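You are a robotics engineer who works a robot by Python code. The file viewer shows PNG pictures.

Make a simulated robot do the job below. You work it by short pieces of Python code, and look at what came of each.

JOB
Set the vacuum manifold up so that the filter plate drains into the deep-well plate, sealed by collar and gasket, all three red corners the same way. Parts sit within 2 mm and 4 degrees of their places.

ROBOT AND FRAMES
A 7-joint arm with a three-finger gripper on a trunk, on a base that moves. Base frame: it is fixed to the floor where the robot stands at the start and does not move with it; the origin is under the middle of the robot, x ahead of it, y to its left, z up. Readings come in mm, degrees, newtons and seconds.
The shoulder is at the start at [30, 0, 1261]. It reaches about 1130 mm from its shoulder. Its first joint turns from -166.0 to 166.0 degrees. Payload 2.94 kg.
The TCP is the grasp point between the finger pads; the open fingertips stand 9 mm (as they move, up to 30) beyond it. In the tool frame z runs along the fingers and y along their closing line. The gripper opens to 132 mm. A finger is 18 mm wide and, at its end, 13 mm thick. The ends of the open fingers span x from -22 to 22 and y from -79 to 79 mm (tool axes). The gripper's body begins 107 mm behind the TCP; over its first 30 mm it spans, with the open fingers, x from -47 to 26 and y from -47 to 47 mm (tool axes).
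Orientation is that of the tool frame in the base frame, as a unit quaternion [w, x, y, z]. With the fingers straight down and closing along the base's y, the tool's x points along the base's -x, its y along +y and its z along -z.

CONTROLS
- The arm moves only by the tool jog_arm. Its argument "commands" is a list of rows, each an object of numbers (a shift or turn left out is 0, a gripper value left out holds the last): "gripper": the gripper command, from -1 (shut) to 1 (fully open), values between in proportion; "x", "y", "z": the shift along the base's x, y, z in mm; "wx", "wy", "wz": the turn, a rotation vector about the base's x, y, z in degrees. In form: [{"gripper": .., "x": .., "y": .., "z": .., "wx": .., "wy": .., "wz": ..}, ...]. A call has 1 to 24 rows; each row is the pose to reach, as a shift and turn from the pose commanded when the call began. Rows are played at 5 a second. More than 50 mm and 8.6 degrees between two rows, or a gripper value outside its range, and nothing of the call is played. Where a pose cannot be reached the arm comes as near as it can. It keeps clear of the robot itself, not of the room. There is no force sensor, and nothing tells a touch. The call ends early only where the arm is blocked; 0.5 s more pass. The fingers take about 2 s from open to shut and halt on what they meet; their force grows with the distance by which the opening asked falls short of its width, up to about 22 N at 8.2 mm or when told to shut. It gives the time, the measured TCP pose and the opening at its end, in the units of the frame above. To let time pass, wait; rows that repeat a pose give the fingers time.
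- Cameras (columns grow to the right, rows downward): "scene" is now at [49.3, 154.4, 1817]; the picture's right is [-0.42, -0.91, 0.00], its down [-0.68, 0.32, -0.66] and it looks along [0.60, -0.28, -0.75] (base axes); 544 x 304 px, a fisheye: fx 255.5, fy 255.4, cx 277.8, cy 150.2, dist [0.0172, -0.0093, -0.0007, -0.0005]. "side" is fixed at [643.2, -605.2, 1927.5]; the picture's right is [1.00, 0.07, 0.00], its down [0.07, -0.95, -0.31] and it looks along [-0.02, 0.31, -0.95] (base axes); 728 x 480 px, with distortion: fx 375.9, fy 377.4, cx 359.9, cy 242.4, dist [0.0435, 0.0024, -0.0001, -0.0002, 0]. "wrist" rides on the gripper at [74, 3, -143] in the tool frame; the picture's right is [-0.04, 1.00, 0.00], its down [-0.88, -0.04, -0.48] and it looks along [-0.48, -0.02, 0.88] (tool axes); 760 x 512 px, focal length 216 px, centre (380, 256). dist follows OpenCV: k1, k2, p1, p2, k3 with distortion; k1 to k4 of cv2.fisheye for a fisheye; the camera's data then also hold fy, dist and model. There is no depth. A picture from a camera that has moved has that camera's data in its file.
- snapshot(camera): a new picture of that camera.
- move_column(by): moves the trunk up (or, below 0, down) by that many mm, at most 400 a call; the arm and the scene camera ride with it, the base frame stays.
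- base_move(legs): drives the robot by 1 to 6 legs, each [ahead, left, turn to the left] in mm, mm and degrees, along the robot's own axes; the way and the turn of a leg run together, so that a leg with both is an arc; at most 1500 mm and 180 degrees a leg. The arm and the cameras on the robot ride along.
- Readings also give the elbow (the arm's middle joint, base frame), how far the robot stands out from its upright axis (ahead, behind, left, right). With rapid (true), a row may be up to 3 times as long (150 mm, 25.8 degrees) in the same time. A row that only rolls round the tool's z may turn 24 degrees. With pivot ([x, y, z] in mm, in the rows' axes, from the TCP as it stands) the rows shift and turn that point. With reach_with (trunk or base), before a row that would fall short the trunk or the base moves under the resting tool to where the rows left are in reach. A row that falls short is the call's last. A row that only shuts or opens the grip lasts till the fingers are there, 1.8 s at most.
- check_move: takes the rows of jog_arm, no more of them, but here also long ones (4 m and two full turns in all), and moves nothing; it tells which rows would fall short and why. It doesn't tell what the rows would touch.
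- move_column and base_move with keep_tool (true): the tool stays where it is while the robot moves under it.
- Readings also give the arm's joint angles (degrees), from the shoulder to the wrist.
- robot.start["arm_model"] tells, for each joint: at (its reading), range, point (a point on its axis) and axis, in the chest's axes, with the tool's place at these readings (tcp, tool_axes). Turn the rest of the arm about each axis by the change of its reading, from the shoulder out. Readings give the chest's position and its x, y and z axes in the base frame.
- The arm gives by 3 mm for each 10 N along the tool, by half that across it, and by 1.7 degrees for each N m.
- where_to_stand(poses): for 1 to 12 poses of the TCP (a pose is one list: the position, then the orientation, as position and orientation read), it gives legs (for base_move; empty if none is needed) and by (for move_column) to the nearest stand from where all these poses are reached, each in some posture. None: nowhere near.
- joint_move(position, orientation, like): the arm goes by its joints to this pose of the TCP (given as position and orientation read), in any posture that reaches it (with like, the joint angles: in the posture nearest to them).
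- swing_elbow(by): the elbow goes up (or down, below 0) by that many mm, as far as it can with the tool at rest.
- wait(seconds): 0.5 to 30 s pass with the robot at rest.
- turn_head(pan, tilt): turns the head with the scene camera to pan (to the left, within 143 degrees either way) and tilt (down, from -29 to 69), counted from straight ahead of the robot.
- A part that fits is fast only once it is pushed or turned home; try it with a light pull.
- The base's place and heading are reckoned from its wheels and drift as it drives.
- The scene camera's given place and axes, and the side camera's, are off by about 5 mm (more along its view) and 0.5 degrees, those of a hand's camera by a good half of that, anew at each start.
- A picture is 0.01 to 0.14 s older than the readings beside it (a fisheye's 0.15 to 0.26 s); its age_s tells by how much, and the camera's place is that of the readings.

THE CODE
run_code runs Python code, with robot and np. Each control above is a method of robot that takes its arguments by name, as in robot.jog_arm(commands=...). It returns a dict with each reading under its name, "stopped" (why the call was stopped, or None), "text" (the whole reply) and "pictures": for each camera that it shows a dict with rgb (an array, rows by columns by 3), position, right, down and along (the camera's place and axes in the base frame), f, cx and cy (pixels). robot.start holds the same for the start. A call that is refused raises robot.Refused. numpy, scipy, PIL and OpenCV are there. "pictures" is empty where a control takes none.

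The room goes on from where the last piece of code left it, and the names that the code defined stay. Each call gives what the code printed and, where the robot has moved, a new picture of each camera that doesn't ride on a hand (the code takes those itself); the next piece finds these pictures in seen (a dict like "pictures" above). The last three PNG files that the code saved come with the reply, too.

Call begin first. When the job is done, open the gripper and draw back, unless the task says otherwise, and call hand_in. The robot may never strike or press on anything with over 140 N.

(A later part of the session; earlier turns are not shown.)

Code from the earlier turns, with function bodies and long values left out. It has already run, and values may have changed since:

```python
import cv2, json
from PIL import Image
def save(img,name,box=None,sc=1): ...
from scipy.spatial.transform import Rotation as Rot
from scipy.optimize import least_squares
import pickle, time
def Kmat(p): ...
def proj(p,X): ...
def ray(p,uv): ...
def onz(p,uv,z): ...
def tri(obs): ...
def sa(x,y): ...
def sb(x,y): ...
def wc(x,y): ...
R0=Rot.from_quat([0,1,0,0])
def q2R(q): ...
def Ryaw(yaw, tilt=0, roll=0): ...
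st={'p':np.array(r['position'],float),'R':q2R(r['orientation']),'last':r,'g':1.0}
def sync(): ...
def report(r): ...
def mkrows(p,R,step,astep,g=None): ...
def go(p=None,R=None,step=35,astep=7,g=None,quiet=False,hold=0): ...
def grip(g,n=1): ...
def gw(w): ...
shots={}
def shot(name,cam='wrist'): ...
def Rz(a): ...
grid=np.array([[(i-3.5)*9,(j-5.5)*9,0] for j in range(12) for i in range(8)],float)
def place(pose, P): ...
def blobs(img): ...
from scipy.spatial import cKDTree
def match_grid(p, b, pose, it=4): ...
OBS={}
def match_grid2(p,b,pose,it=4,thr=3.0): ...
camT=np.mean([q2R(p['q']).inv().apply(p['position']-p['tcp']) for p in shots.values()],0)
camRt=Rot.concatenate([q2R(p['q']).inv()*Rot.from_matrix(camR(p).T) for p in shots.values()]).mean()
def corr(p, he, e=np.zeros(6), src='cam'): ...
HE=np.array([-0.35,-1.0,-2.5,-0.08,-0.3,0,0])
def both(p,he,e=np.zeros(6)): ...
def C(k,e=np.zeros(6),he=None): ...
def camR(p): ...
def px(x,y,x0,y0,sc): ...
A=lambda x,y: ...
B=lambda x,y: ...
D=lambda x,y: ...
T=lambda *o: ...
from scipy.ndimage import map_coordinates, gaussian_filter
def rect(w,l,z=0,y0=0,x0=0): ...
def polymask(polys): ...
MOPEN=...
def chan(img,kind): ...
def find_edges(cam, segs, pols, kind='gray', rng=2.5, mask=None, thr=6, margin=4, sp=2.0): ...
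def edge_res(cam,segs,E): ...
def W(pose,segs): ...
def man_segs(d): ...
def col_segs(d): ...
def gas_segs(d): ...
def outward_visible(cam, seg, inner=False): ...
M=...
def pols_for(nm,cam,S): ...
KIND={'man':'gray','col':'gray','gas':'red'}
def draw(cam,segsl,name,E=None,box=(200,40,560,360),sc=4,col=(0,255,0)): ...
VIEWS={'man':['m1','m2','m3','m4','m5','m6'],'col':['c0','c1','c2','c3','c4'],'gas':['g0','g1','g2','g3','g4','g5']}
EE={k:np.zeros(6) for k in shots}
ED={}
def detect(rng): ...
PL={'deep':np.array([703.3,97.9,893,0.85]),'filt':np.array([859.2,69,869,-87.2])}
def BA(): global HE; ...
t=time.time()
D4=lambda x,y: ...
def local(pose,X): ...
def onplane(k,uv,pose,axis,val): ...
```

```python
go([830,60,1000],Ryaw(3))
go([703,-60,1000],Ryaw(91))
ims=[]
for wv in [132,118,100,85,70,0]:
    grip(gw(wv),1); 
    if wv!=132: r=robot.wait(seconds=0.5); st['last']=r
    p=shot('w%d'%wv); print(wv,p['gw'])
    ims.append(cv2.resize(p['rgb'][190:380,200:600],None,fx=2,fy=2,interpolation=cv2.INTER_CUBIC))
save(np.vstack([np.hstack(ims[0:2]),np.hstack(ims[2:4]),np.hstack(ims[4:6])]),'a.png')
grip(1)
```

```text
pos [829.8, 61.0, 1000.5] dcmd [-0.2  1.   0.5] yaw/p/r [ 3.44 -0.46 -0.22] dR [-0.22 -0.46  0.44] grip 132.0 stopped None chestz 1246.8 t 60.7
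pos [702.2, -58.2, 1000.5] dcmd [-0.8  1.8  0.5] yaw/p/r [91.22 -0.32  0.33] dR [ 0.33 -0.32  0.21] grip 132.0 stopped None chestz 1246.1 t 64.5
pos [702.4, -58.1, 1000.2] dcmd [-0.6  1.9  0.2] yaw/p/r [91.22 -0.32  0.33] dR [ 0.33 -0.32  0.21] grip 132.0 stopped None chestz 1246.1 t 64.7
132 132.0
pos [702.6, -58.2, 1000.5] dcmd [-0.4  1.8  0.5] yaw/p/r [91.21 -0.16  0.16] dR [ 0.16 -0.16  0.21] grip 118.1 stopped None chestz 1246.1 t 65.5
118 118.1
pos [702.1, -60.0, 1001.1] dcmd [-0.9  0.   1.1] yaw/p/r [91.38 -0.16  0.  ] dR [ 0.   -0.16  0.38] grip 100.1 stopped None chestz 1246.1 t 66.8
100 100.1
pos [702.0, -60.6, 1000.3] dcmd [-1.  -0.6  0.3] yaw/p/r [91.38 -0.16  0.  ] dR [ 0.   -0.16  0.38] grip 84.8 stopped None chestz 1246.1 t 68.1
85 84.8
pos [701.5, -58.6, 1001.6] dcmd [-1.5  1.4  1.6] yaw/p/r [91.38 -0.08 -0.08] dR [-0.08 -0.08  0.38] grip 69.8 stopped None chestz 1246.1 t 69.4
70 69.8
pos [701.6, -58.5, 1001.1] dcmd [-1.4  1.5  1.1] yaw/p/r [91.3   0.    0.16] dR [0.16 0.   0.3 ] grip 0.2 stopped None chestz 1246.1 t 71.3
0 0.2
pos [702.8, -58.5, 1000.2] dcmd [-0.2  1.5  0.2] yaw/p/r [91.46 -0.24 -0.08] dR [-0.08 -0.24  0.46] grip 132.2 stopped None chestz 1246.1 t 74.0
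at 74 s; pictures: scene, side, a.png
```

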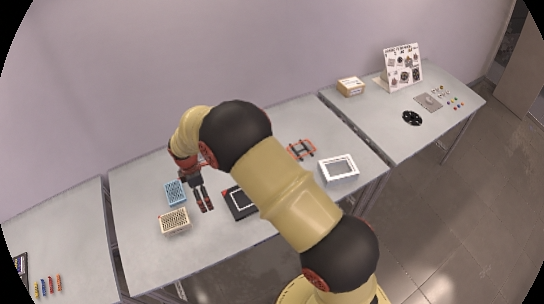

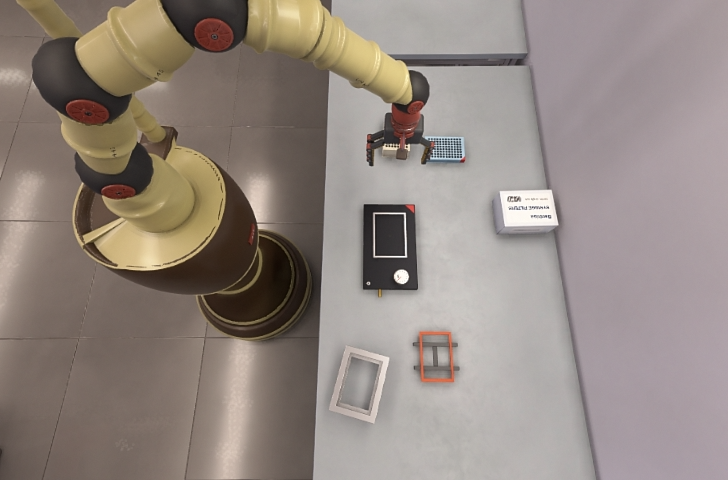

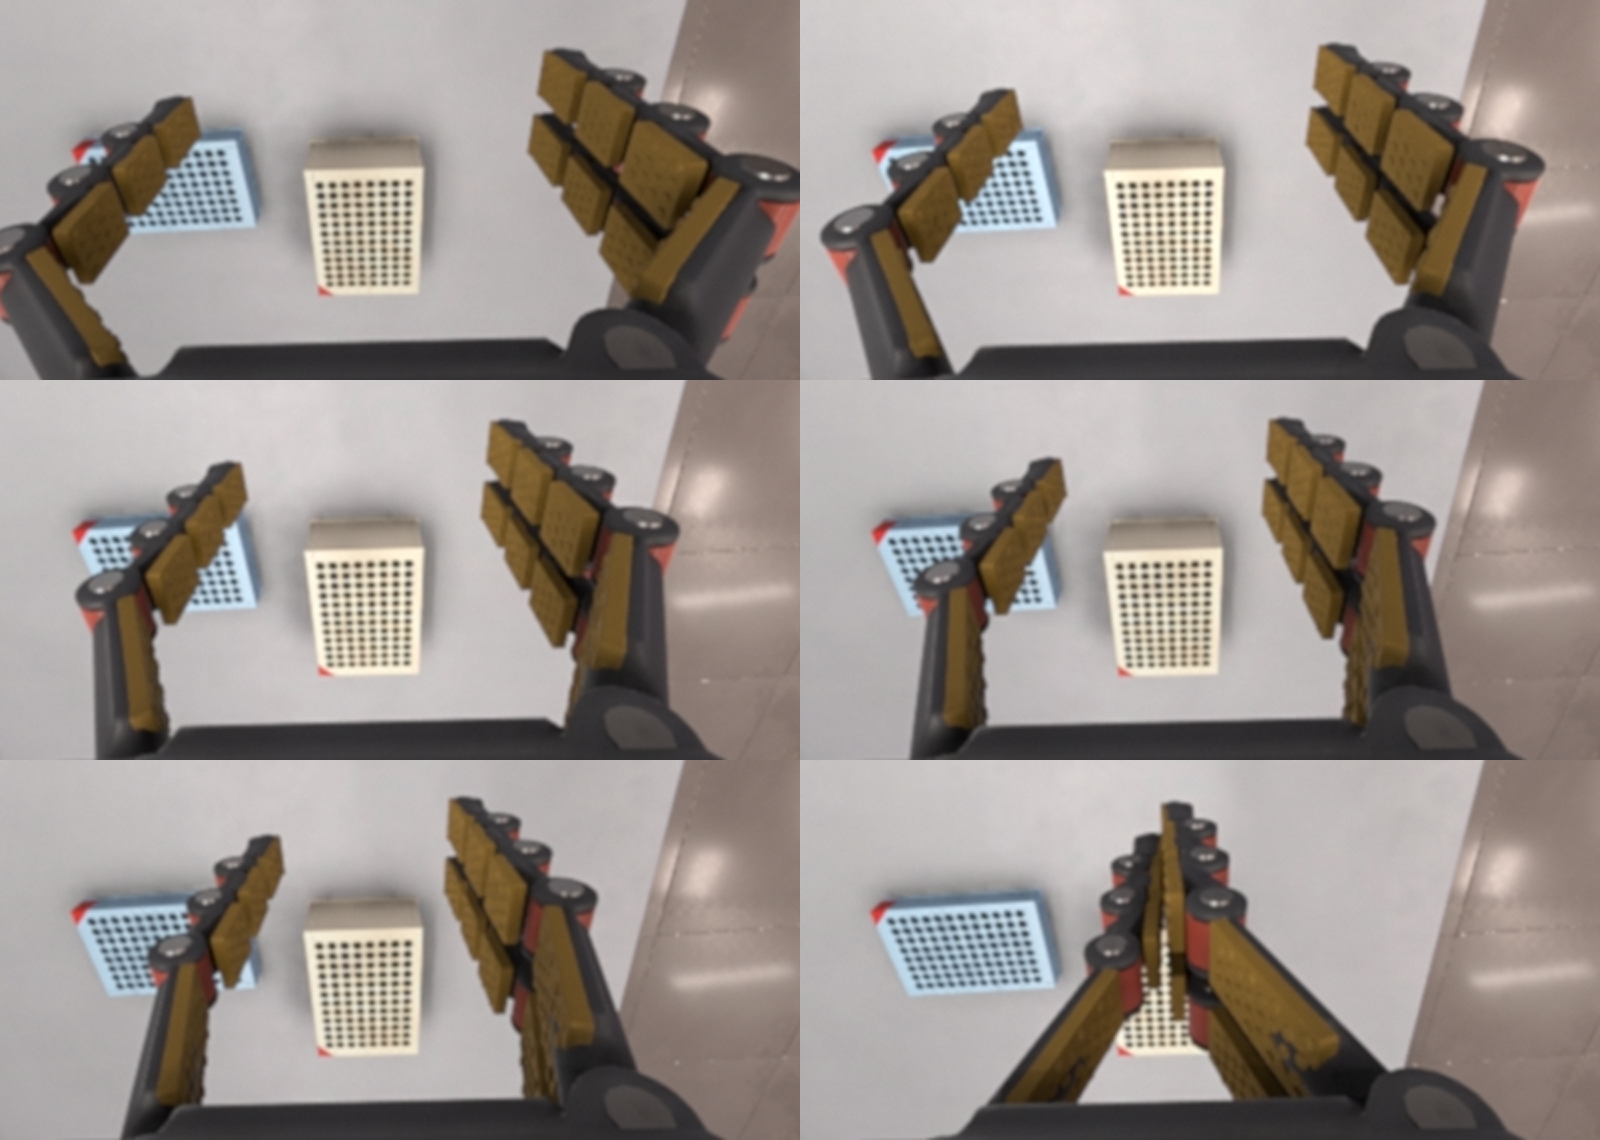

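```python
def toolcam(he=None):
    he=HE if he is None else he
    Mx=(camRt*Rot.from_rotvec(he[3:6],degrees=True)).as_matrix()
    return dict(position=camT+he[:3],right=Mx[:,0],down=Mx[:,1],along=Mx[:,2],f=215.7,cx=379.5,cy=255.5,Rt=None)
TC=toolcam()
rows=[]
for wv,zt in [(132,9),(118,16),(100,22),(85,26)]:
    img=shots['w%d'%wv]['rgb']; tiles=[]
    for side in (-1,1):
        c=proj(TC,[0,side*wv/2,zt])[0]; x0=int(c[0])-25+side*8; y0=int(c[1])-35
        t_=cv2.resize(img[y0:y0+70,x0:x0+50],None,fx=8,fy=8,interpolation=cv2.INTER_CUBIC)
        for (xa,xb) in ([(-9,9)] if side<0 else [(4,22),(-22,-4)]):
            for zz in (zt,):
                for xx in (xa,xb):
                    u=(proj(TC,[xx,side*wv/2,zz])[0]-[x0,y0]+.5)*8-.5; cv2.circle(t_,(int(u[0]),int(u[1])),3,(0,255,0),-1)
        tiles.append(t_); print(wv,side,x0,y0)
    rows.append(np.vstack(tiles))
save(np.hstack(rows),'a.png')
```

```text
132 -1 266 211
132 1 448 205
118 -1 277 207
118 1 436 202
100 -1 289 204
100 1 423 199
85 -1 299 202
85 1 413 198
at 74 s; pictures: a.png
```

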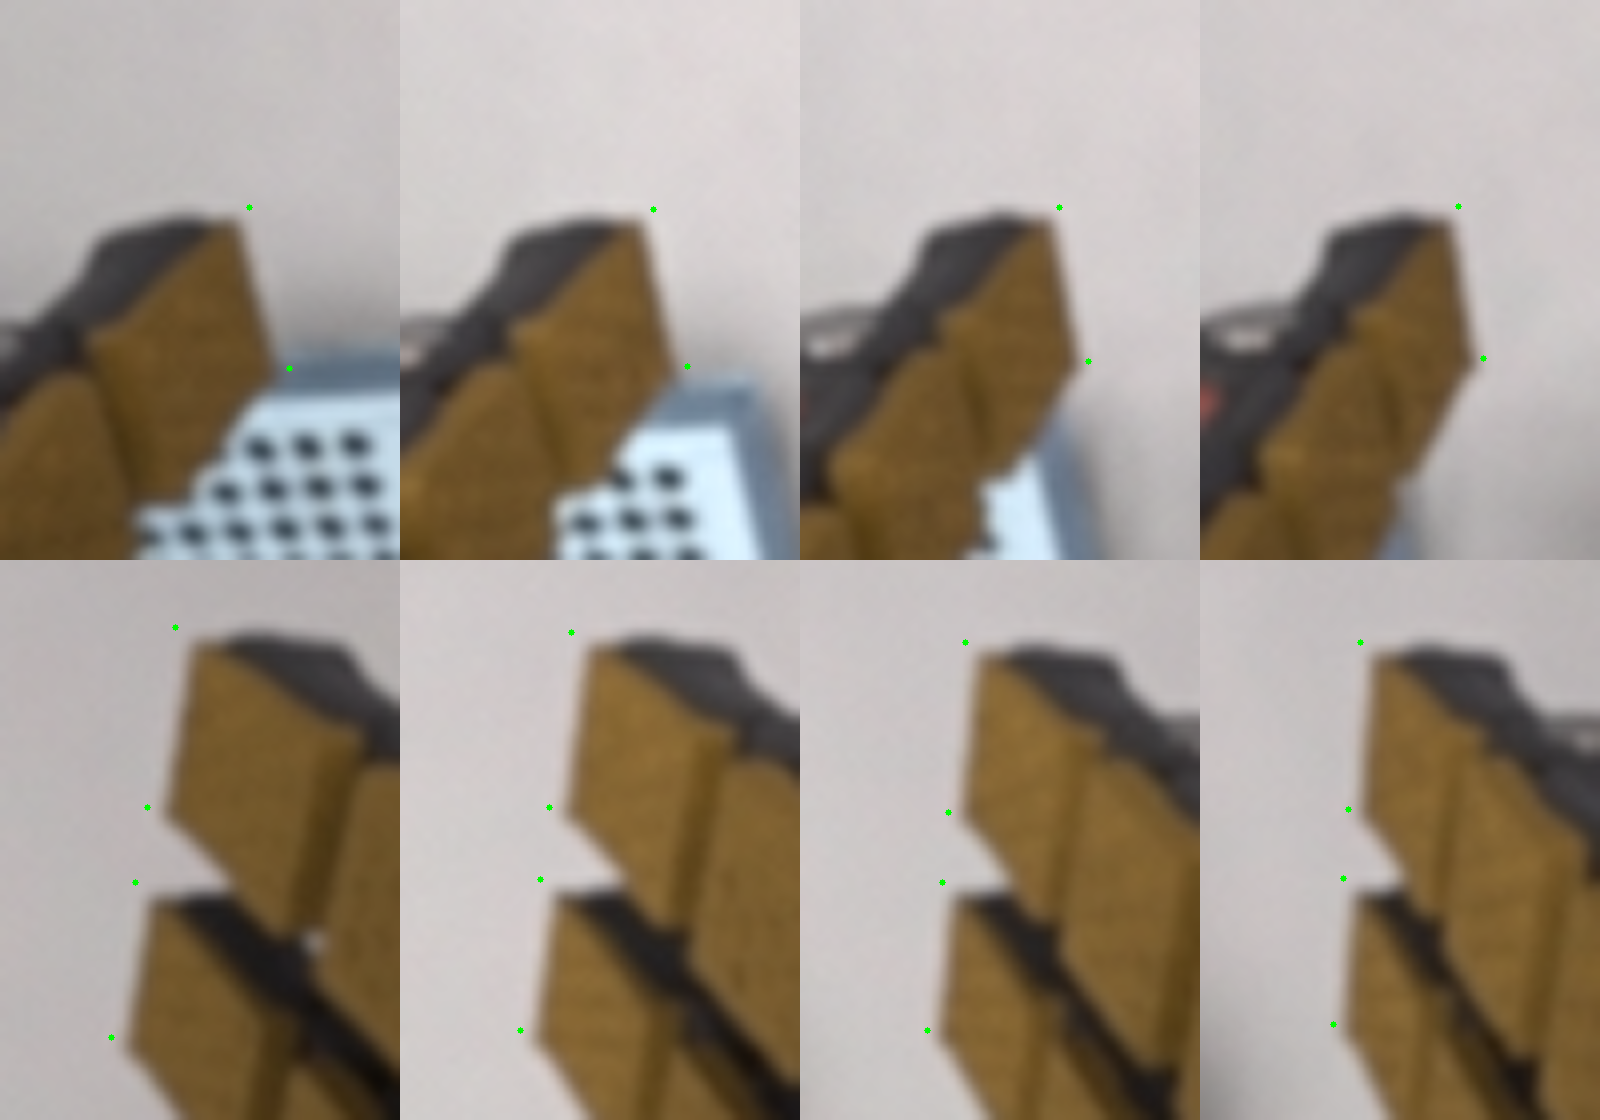

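```python
def tipfit(img,wv,z0):
    cam=dict(TC); cam['rgb']=img
    def segs(v):
        z,dy=v
        return [(np.array([-8,-wv/2+dy,z]),np.array([8,-wv/2+dy,z])),(np.array([5,wv/2+dy,z]),np.array([21,wv/2+dy,z])),(np.array([-21,wv/2+dy,z]),np.array([-5,wv/2+dy,z]))]
    v=np.array([z0,0.])
    for _ in range(2):
        E=find_edges(cam,segs(v),[0,0,0],'gray',2,None,margin=2,sp=1)
        o=least_squares(lambda v:edge_res(cam,segs(v),E),v,loss='soft_l1',f_scale=.2); v=o.x
    return v,np.std(o.fun)
for wv,zt in [(132,6),(118,13),(100,19),(85,23),(70,26)]:
    p=shots['w%d'%wv]; print(wv,tipfit(p['rgb'],p['gw'],zt))
# end corners of the pads
def tile(x,y,x0,y0): return (x0+(x+.5)/8-.5,y0+(y+.5)/8-.5)
def ony(uv,y):
    d=ray(TC,uv)[0]; t=(y-TC['position'][1])/d[1]; return TC['position']+t*d
print([ony(tile(*q,266,211),-66) for q in [(238,218),(278,374),(88,345)]],[ony(tile(*q,448,205),66) for q in [(194,82),(165,256),(152,338),(127,488)]])
print([ony(tile(*q,299,202),-42.4) for q in [(251,217),(276,366)]],[ony(tile(*q,413,198),42.4) for q in [(174,93),(162,254),(156,332),(145,472)]])
```

```text
132 (array([5.43, 0.22]), np.float64(0.04733065225909591))
118 (array([12.1 ,  0.18]), np.float64(0.046167442150266004))
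100 (array([18.44,  0.17]), np.float64(0.05164192687609318))
85 (array([21.18,  0.17]), np.float64(0.06735948374565412))
70 (array([23.04,  0.15]), np.float64(0.05021371574642884))
[array([  9.2 , -66.  ,   6.04]), array([ -8.05, -66.  ,   6.14]), array([ 12.37, -66.  , -25.93])] [array([22.11, 66.  ,  4.5 ]), array([ 5.03, 66.  ,  4.65]), array([-3.58, 66.  ,  4.57]), array([-20.68,  66.  ,   4.71])]
[array([  9.43, -42.4 ,  21.87]), array([ -7.89, -42.4 ,  21.96])] [array([22.84, 42.4 , 19.6 ]), array([ 6.07, 42.4 , 19.48]), array([-2.67, 42.4 , 19.5 ]), array([-19.5 ,  42.4 ,  19.64])]
at 74 s; pictures: none, as the robot has not moved
```

```python
def T4(R,t):
    T_=np.eye(4);T_[:3,:3]=R.as_matrix();T_[:3,3]=t;return T_
def pose2T(pose):
    R=Rz(pose[3])
    if len(pose)>4: R=Rot.from_rotvec([pose[4],pose[5],0],degrees=True)*R
    return T4(R,pose[:3])
def T2pose(T_):
    R=Rot.from_matrix(T_[:3,:3]); z=T_[:3,2]; ax=np.cross([0,0,1],z); n=np.linalg.norm(ax)
    rv=ax/max(n,1e-12)*np.degrees(np.arctan2(n,z[2])); yaw=(Rot.from_rotvec(rv,degrees=True).inv()*R).as_rotvec(degrees=True)[2]
    return np.r_[T_[:3,3],yaw,rv[:2]]
def fitgrid(cam,pose,b=None,verbose=True):
    # 6-dof pose of a plate, by its wells; robust to a start that is some mm off
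    b=blobs(cam['rgb']) if b is None else b
    pose=np.r_[pose,0,0][:6].astype(float); tree=cKDTree(b); best=None
    for dx in np.arange(-6,6.1,1.5):
        for dy in np.arange(-6,6.1,1.5):
            for dz in (-3,0,3):
                q=pose+[dx,dy,dz,0,0,0]; d,_=tree.query(proj(cam,place(q,grid))); sc=np.minimum(d,3).sum()
                if best is None or sc<best[0]: best=(sc,q)
    q=best[1]
    for thr in (3,2,1,0.5):
        d,i=tree.query(proj(cam,place(q,grid))); ok=d<thr
        o=least_squares(lambda v:(proj(cam,place(v,grid[ok]))-b[i[ok]]).ravel(),q,loss='soft_l1',f_scale=.2); q=o.x
    if verbose: print('grid n',ok.sum(),'rms',round(np.sqrt((o.fun**2).mean()),3),q)
    return q
def tool_true(cam,seen_pose,true_pose):
    Tt=T4(cam['Rt'],cam['t']); return pose2T(true_pose)@np.linalg.inv(pose2T(seen_pose))@Tt
F0=T4(R0,[0,0,0])
def toolpose(Tt): return T2pose(Tt@np.linalg.inv(F0))   # x,y,z,yaw,rx,ry
def nudge(want,have,step=10,mask=(1,1,1,1,1,1),**kw):
    # want, have: tool poses (6) ; shifts the command by the difference
    d=(np.r_[want,0,0][:6]-have)*np.array(mask)
    Rw=Rot.from_matrix(pose2T(have+d)[:3,:3]);Rh=Rot.from_matrix(pose2T(have)[:3,:3])
    return go(st['p']+d[:3],Rw*Rh.inv()*st['R'],step=step,**kw)
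P=PL['deep']
go([P[0],P[1],990],Ryaw(90+P[3]),g=gw(110))
go([P[0],P[1],935],step=20)
shot('t'); cam=C('t'); q=fitgrid(cam,P); h=toolpose(tool_true(cam,q,P)); print('tool',h,'want',P)
```

```text
pos [702.0, 98.4, 989.9] dcmd [-1.2  1.1 -0.1] yaw/p/r [91.3  -0.08 -0.08] dR [-0.08 -0.08  0.49] grip 109.8 stopped None chestz 1245.0 t 75.5
pos [702.2, 99.2, 934.4] dcmd [-1.   1.9 -0.6] yaw/p/r [91.3  -0.16  0.16] dR [ 0.16 -0.16  0.49] grip 109.8 stopped None chestz 1245.1 t 76.6
grid n 96 rms 0.035 [702.53  98.07 894.58   0.88   0.09  -0.08]
tool [703.74  99.01 934.53  91.2    0.08  -0.11] want [703.25  97.32 894.72   0.81]
at 77 s; pictures: scene, side
```

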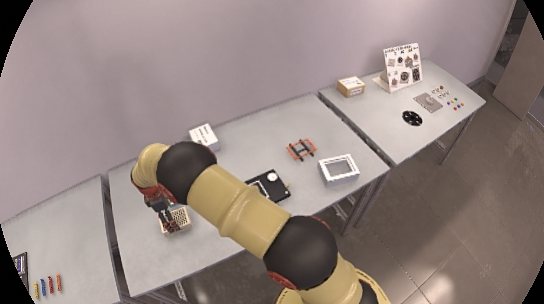

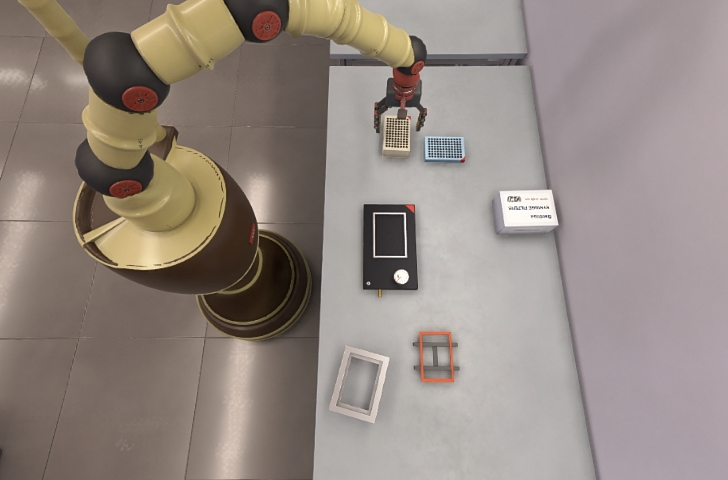

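```python
want=[P[0],P[1],893,90+P[3]]
nudge(want,h,step=12)
shot('t'); cam=C('t'); q=fitgrid(cam,P); h=toolpose(tool_true(cam,q,P)); print('tool',h,'want',want)
save(cam['rgb'],'a.png',(200,80,560,380),3)
```

```text
pos [701.1, 97.6, 893.6] dcmd [-1.7  2.   0.1] yaw/p/r [90.81 -0.08  0.08] dR [ 0.16 -0.19  0.4 ] grip 109.8 stopped None chestz 1246.6 t 77.9
grid n 96 rms 0.03 [701.78  97.53 894.46   0.92   0.05  -0.02]
tool [702.87  97.53 894.    90.69   0.    -0.03] want [np.float64(703.2458147255705), np.float64(97.31622433856838), 893, np.float64(90.80697191728022)]
at 78 s; pictures: scene, side, a.png
```

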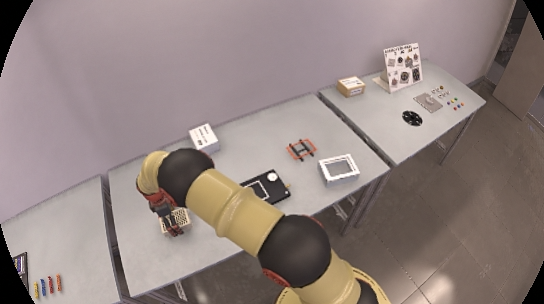

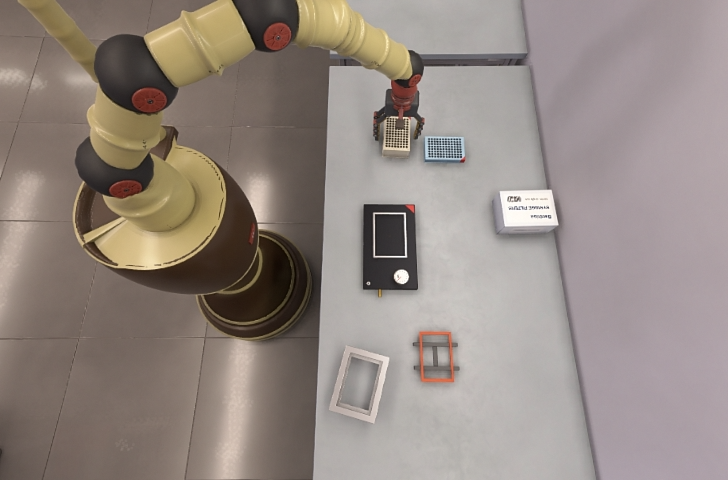

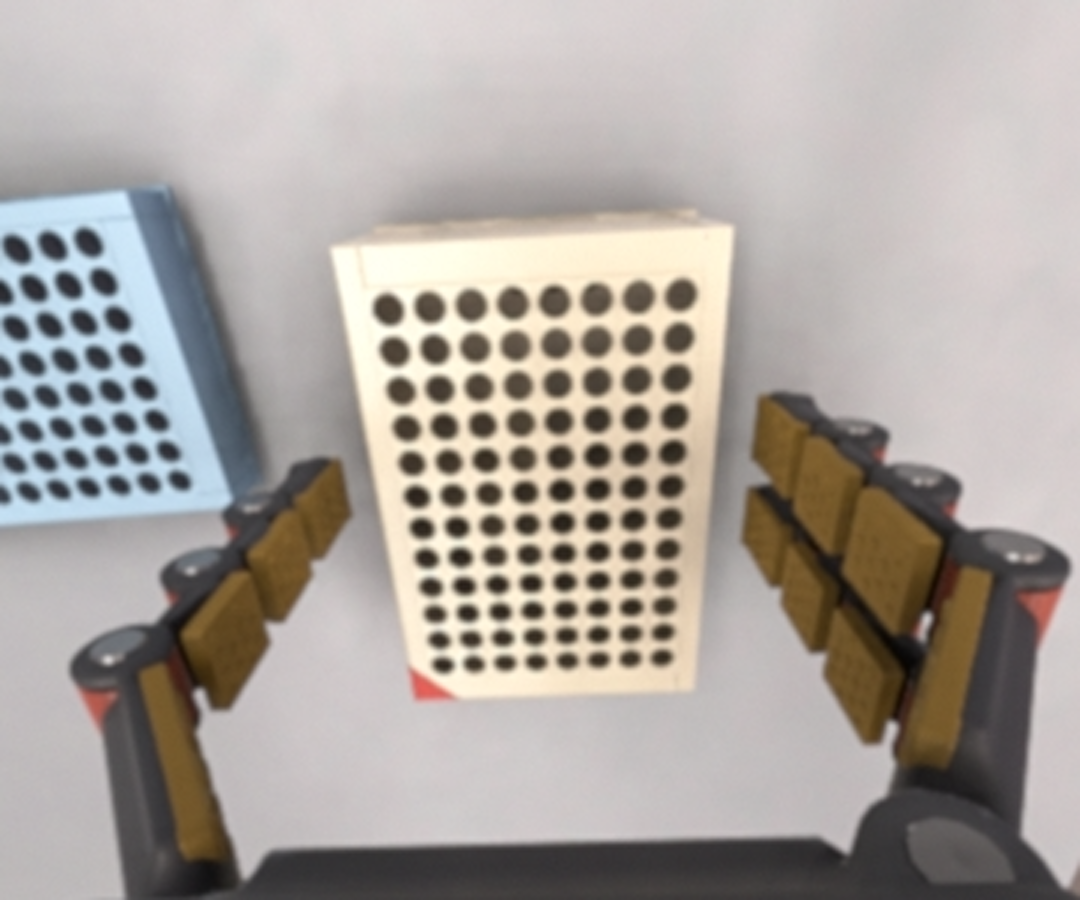

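```python
def inhand(cam,pose): return np.linalg.inv(T4(cam['Rt'],cam['t']))@pose2T(pose)
def show_ih(Ti): print('in hand (tool yaw 90 frame)',T2pose(T4(Ryaw(90),[0,0,0])@Ti))
grip(gw(90)); grip(-1); st['last']=robot.wait(seconds=0.5)
shot('t'); cam=C('t'); q=fitgrid(cam,P); IH=inhand(cam,q); show_ih(IH)
go(st['p']+[0,0,20],step=6)
shot('t'); cam=C('t'); q=fitgrid(cam,T2pose(T4(cam['Rt'],cam['t'])@IH)); IH=inhand(cam,q); show_ih(IH)
save(cam['rgb'],'a.png',(200,80,560,380),3)
```

```text
pos [701.6, 96.7, 893.8] dcmd [-1.2  1.1  0.3] yaw/p/r [90.81  0.   -0.  ] dR [ 0.08 -0.11  0.4 ] grip 89.9 stopped None chestz 1246.6 t 78.9
pos [701.1, 97.1, 894.1] dcmd [-1.7  1.5  0.6] yaw/p/r [90.65  0.   -0.  ] dR [ 0.08 -0.11  0.24] grip 82.6 stopped None chestz 1246.5 t 80.2
grid n 96 rms 0.035 [701.24  97.73 894.91   0.77   0.06  -0.  ]
in hand (tool yaw 90 frame) [-0.11  0.09  1.08  0.06  0.04 -0.05]
pos [702.2, 96.8, 912.9] dcmd [-0.6  1.2 -0.6] yaw/p/r [90.73  0.08  0.08] dR [ 0.16 -0.03  0.32] grip 82.6 stopped None chestz 1246.5 t 82.0
grid n 96 rms 0.033 [702.13  97.   914.11   0.78   0.15   0.06]
in hand (tool yaw 90 frame) [-0.11  0.1   1.07  0.06  0.05 -0.05]
at 82 s; pictures: scene, side, a.png
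```

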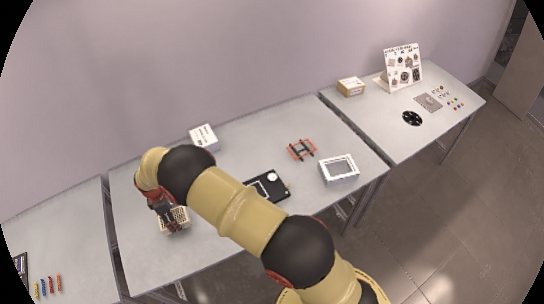

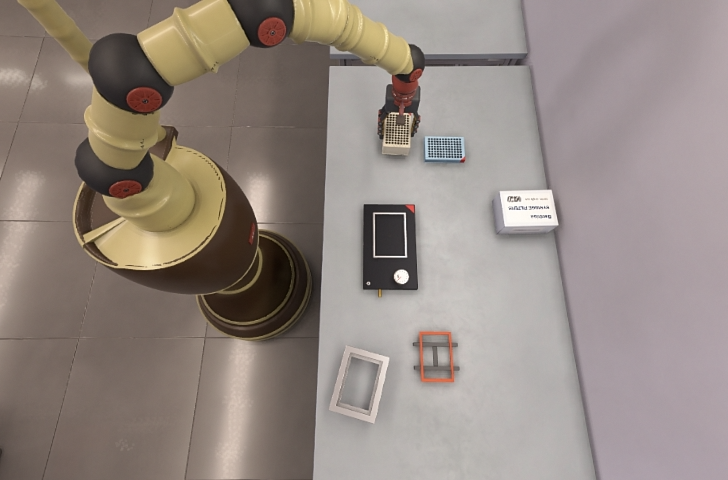

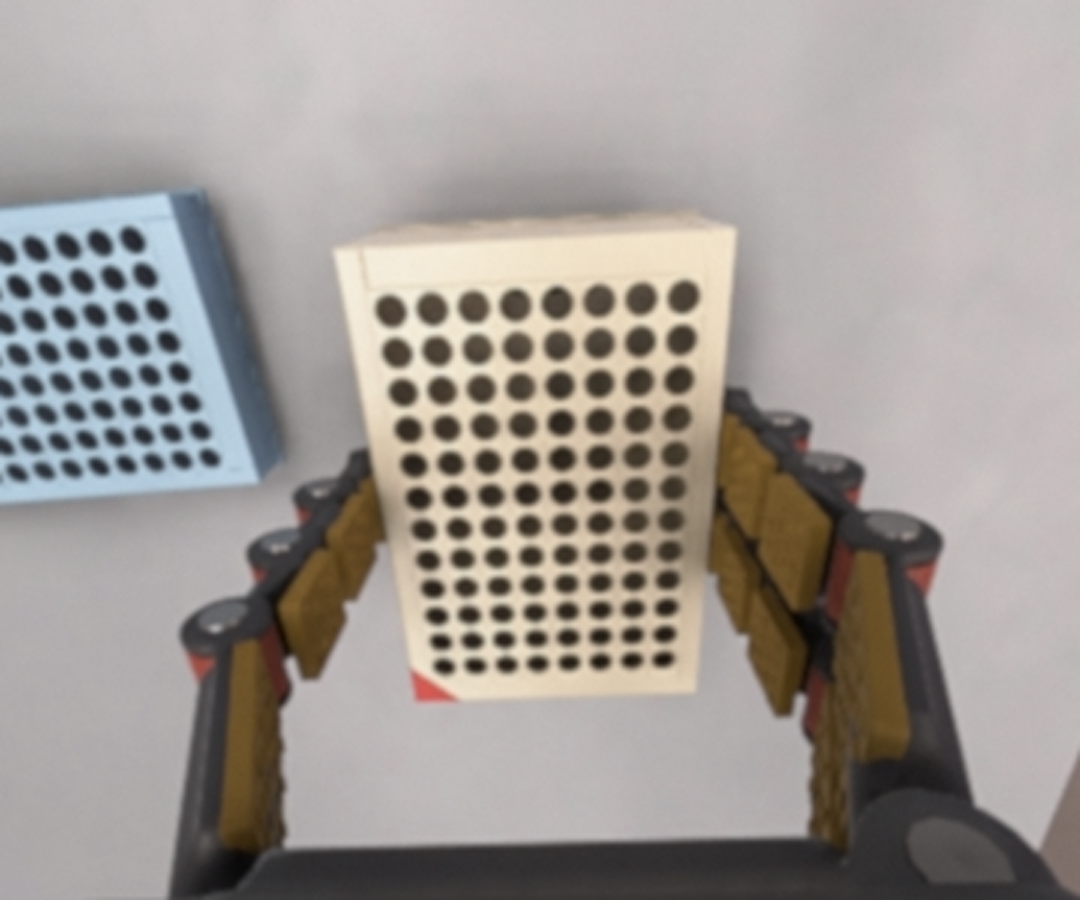

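```python
def tipz(w): return np.interp(w,[0,70,85,100,118,132],[24,23,21.2,18.4,12.1,5.4])
def boxpts(x0,x1,y0,y1,z0,z1): return np.array([[x,y,z] for x in(x0,x1) for y in(y0,y1) for z in(z0,z1)],float)
def hullmask(m,uv,grow=2):
    t_=np.zeros_like(m); cv2.fillConvexPoly(t_,cv2.convexHull(np.clip(uv,-2000,2000).astype(np.float32)).round().astype(np.int32),1)
    if grow: t_=cv2.dilate(t_,np.ones((2*grow+1,2*grow+1),np.uint8))
    m|=t_
def handmask(w):
    m=polymask([[(0,512),(90,512),(190,390),(215,375),(270,370),(285,358),(480,352),(495,338),(530,338),(570,375),(690,512)]]); zt=tipz(w)
    for s_,hx in((-1,10),(1,23)):
        hullmask(m,proj(TC,np.r_[boxpts(-hx,hx,s_*w/2,s_*(w/2+12),zt-20,zt+3),boxpts(-hx-2,hx+2,s_*w/2,s_*(w/2+22),zt-88,zt-20)]))
        hullmask(m,proj(TC,np.r_[boxpts(-hx-2,hx+2,s_*(w/2-2),s_*(w/2+22),zt-90,zt-72),boxpts(-hx,hx,s_*22,s_*47,-112,-105)]))
    return m
def man_fit(cam,mask,extra=None,verbose=True,use=range(12),rngs=(3,1.5)):
    pose=np.r_[M['man']['pose'],0,0]; p0=pose.copy(); L=man_segs(M['man']['d'])
    for rng in rngs:
        S=W(pose,L); pol=pols_for('man',cam,S); pol=[pl if i in use else None for i,pl in enumerate(pol)]
        E=find_edges(cam,S,pol,'gray',rng,mask,thr=12)
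        def f(v):
            r_=edge_res(cam,W(v,L),E); return np.r_[np.sign(r_)*np.sqrt(np.log1p((r_/0.4)**2))*0.5,(v-p0)/[1,1,.7,.2,.1,.1]]
        o=least_squares(f,pose); pose=o.x
    r_=edge_res(cam,W(pose,L),E)
    if verbose: print('man seen d',pose-p0,'n',np.bincount(E[:,0].astype(int),minlength=12),'mad',round(np.median(np.abs(r_))*1.48,2),'segres',np.array([np.median(r_[E[:,0]==i]) for i in np.unique(E[:,0])]))
    return pose,E
def relpose(a,b): return T2pose(np.linalg.inv(pose2T(a))@pose2T(b))
def heldmask(cam,pose,w,l,h,gwid):
    m=handmask(gwid); hullmask(m,proj(cam,place(pose,boxpts(-w/2,w/2,-l/2,l/2,-h,0))),3); return m
MP=M['man']['pose']
go([st['p'][0],st['p'][1],965],step=15)
go([MP[0],MP[1],965],Ryaw(90+MP[3]-0.4),step=25)
go([MP[0],MP[1],932],step=10)
def look_deep(name='a.png'):
    global IH
    p=shot('t'); cam=C('t'); q=fitgrid(cam,T2pose(T4(cam['Rt'],cam['t'])@IH)); IH=inhand(cam,q); show_ih(IH)
    m=heldmask(cam,q,85.5,128,44,p['gw']); mp,E=man_fit(cam,m); rel=relpose(mp,q); print('plate top rel. to rim top',rel)
    cam2=dict(cam); cam2['rgb']=(cam['rgb']*(1-0.15*m[...,None])).astype(np.uint8)
    draw(cam2,[W(mp,man_segs(M['man']['d'])),W(q,rect(85.5,127.8,-44))],name,E,box=(160,0,600,380),sc=3)
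    return rel
rel=look_deep()
```

```text
pos [702.8, 96.4, 964.7] dcmd [ 0.   0.8 -0.3] yaw/p/r [90.73  0.08  0.08] dR [ 0.16 -0.03  0.32] grip 82.6 stopped None chestz 1246.5 t 83.3
pos [698.2, -236.6, 965.6] dcmd [-1.   1.   0.6] yaw/p/r [94.13 -0.17 -0.16] dR [-0.16 -0.17  0.52] grip 82.6 stopped None chestz 1246.9 t 86.7
pos [698.2, -237.7, 933.0] dcmd [-1.  -0.1  1. ] yaw/p/r [94.13 -0.08 -0.08] dR [-0.08 -0.08  0.52] grip 82.6 stopped None chestz 1241.9 t 87.8
grid n 96 rms 0.037 [ 698.56 -236.37  933.99    4.15    0.     -0.15]
in hand (tool yaw 90 frame) [-0.12  0.09  1.09  0.05  0.05 -0.05]
man seen d [ 0.54  0.28  1.31 -0.08 -0.02 -0.01] n [ 0  1 59  2  0  0 20  0  3 33  0 38] mad 0.19 segres [-0.2  -0.04 -0.58  0.68  0.59  0.04  0.11]
plate top rel. to rim top [-1.08  0.97 56.47  0.21  0.02 -0.14]
at 88 s; pictures: scene, side, a.png
```

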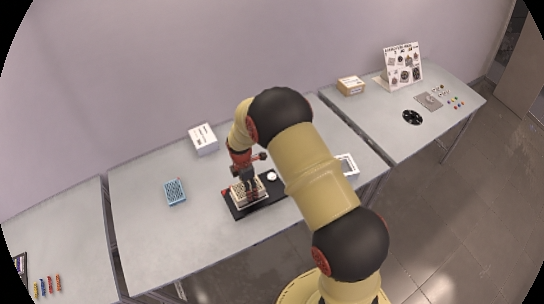

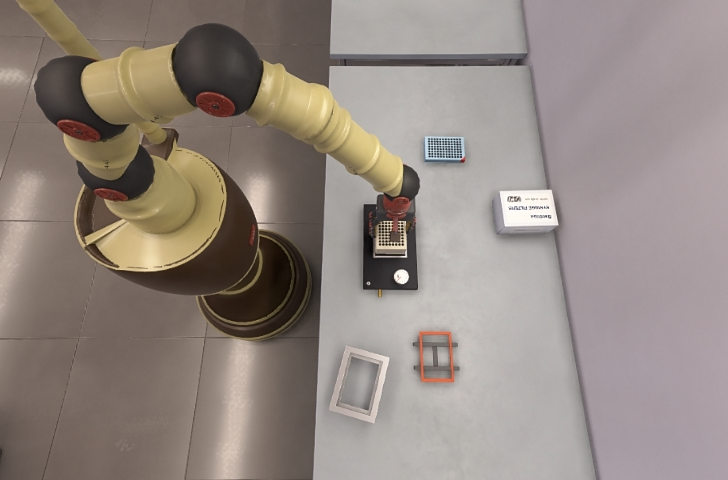

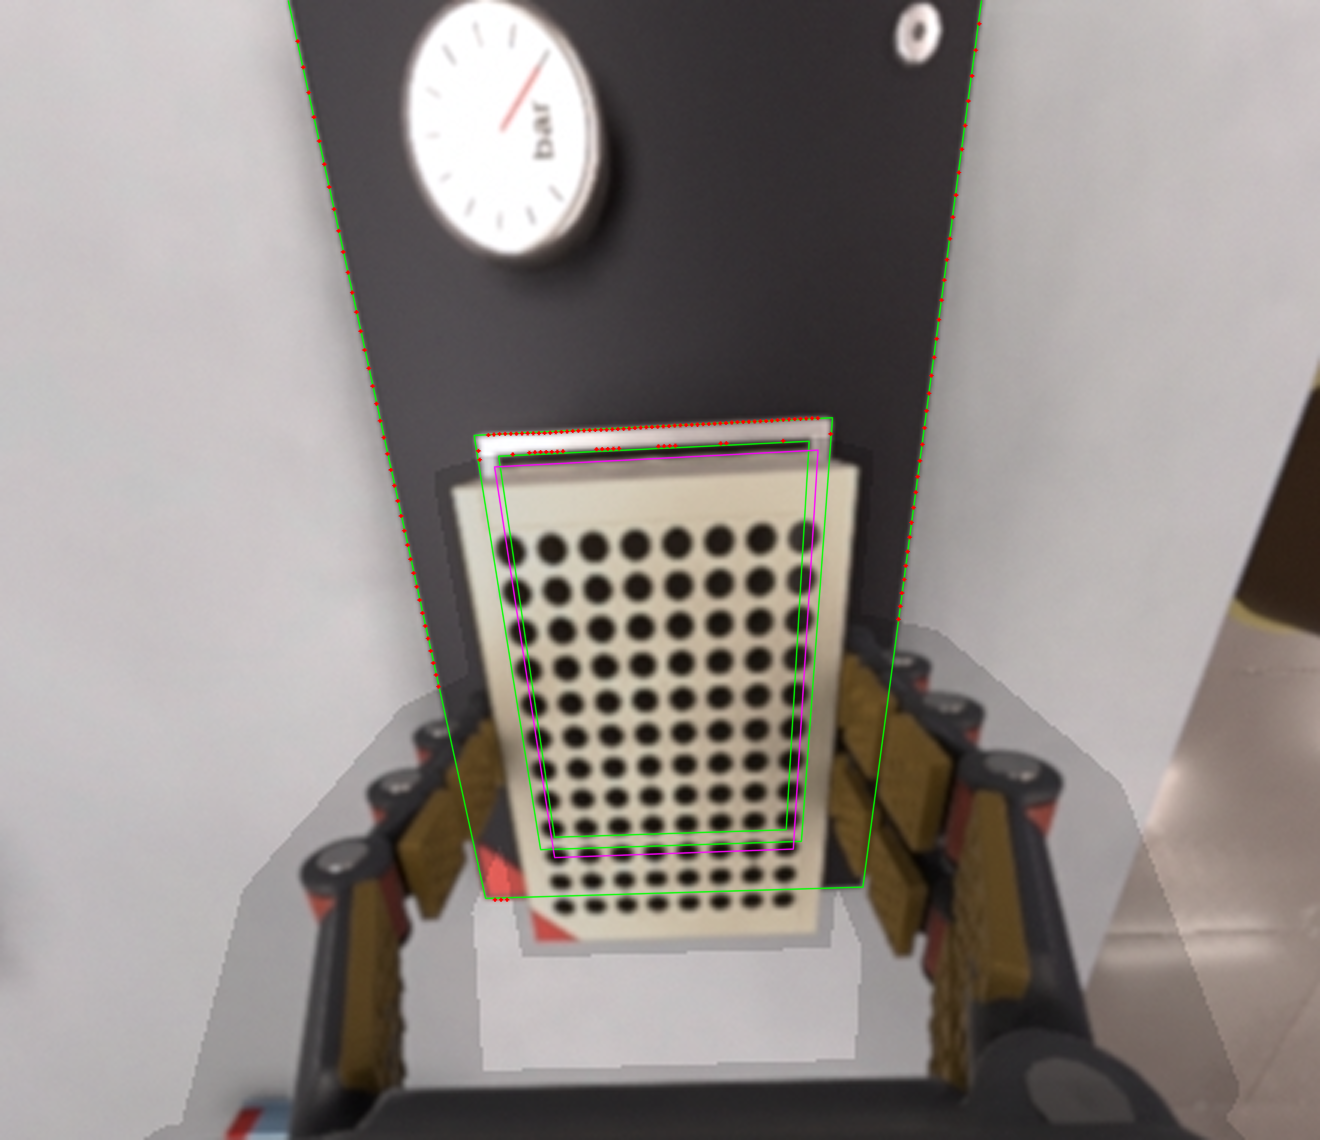

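```python
def correct(rel,z,step=4,tilt=True,gain=1.0,ref=None,xy=(0,0),**kw):
    ref=MP if ref is None else ref
    d=Rz(ref[3]).apply([gain*(xy[0]-rel[0]),gain*(xy[1]-rel[1]),z-rel[2]])
    rv=Rz(ref[3]).apply([-rel[4]*tilt*gain,-rel[5]*tilt*gain,-rel[3]*gain])
    return go(st['p']+d,Rot.from_rotvec(rv,degrees=True)*st['R'],step=step,**kw)
correct(rel,47.5)
rel=look_deep()
```

```text
pos [699.5, -237.6, 922.7] dcmd [-0.8  0.9 -0.3] yaw/p/r [93.49 -0.   -0.16] dR [-0.14 -0.14  0.08] grip 82.6 stopped None chestz 1241.9 t 88.9
grid n 96 rms 0.035 [ 699.41 -236.36  923.99    3.58   -0.07   -0.08]
in hand (tool yaw 90 frame) [-0.12  0.08  1.09  0.05  0.06 -0.05]
man seen d [-0.3   0.99  0.67 -0.15 -0.   -0.01] n [ 0  1 60  1  0  0  0  0  4 31  0 39] mad 0.14 segres [-0.17  0.01 -0.63  0.37  0.    0.05]
plate top rel. to rim top [ 0.55  0.17 47.11 -0.29 -0.07 -0.06]
at 89 s; pictures: scene, side, a.png
```

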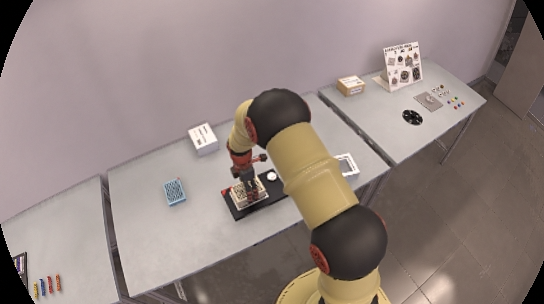

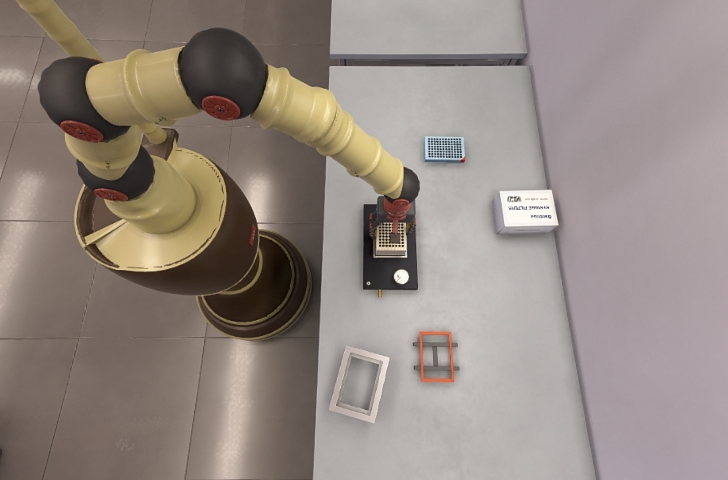

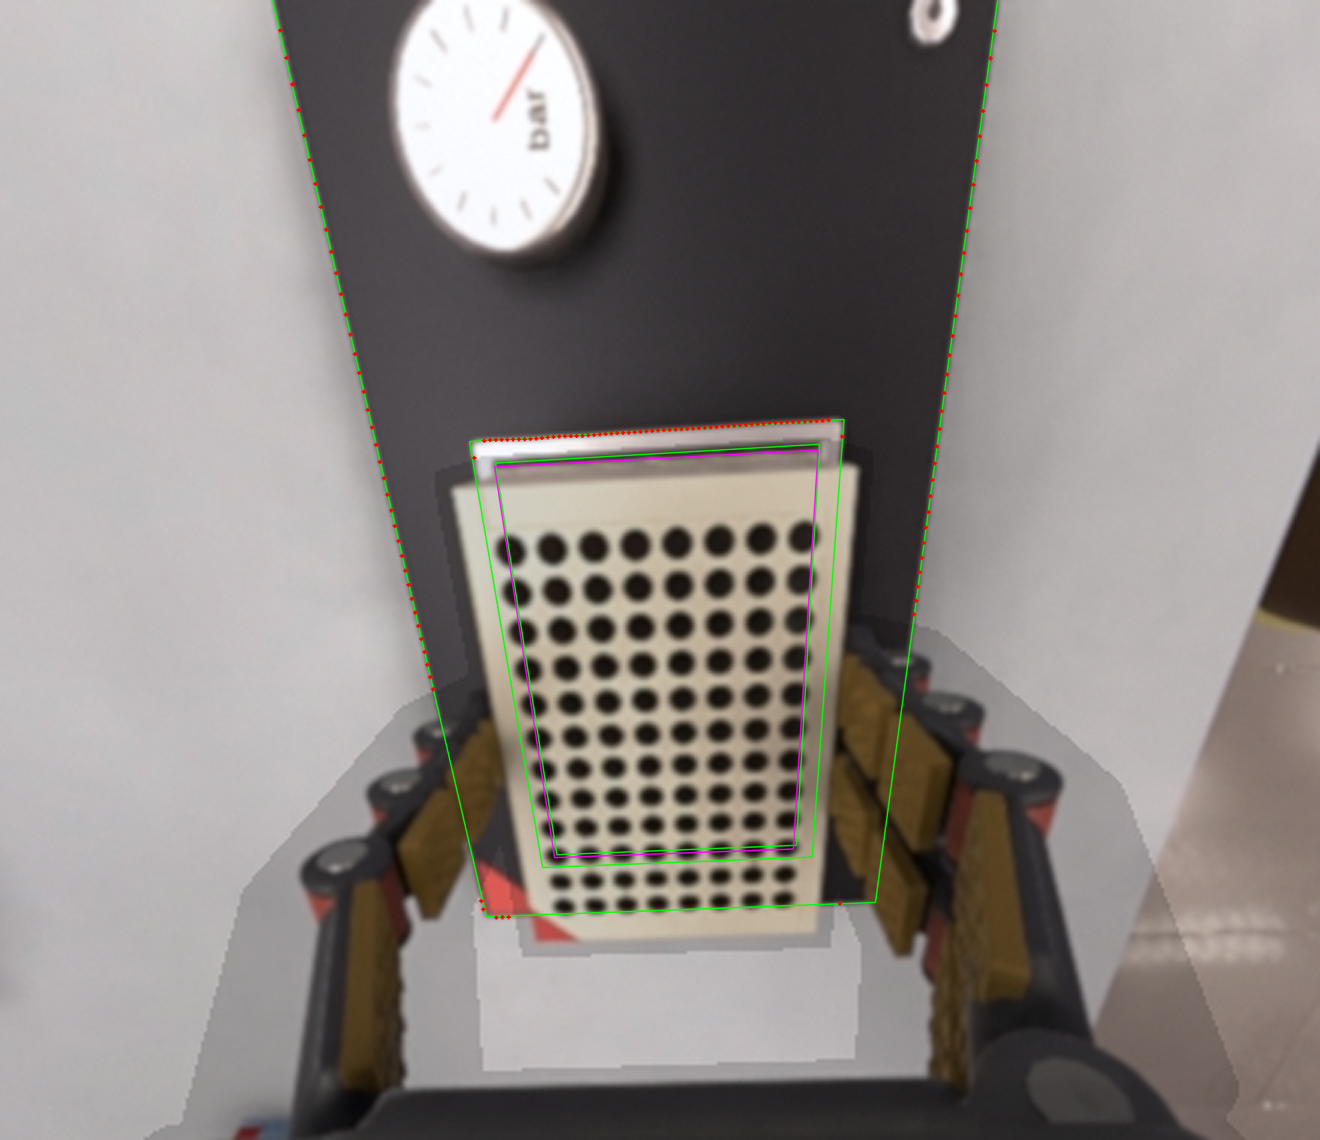

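```python
correct(rel,45.5,gain=0.6)
rel=look_deep()
if abs(rel[0])<0.5 and abs(rel[1])<0.6 and abs(rel[3])<0.35:
    correct(rel,40.5,gain=0.4,step=2)
    rel=look_deep()
```

```text
pos [699.0, -237.2, 921.7] dcmd [-1.   1.4  0.3] yaw/p/r [94.05 -0.24  0.09] dR [ 0.07 -0.42  0.47] grip 82.6 stopped None chestz 1241.8 t 89.5
grid n 96 rms 0.035 [ 699.48 -237.04  922.94    4.09    0.2    -0.31]
in hand (tool yaw 90 frame) [-0.12  0.09  1.09  0.05  0.05 -0.05]
man seen d [-0.54  0.06  0.58 -0.09 -0.01 -0.01] n [ 0  1 60  1  0  0  0  0  5 31  0 39] mad 0.14 segres [-0.11 -0.02 -0.63  0.11 -0.01  0.02]
plate top rel. to rim top [ 0.88  0.39 46.14  0.17  0.2  -0.32]
at 90 s; pictures: scene, side, a.png
```

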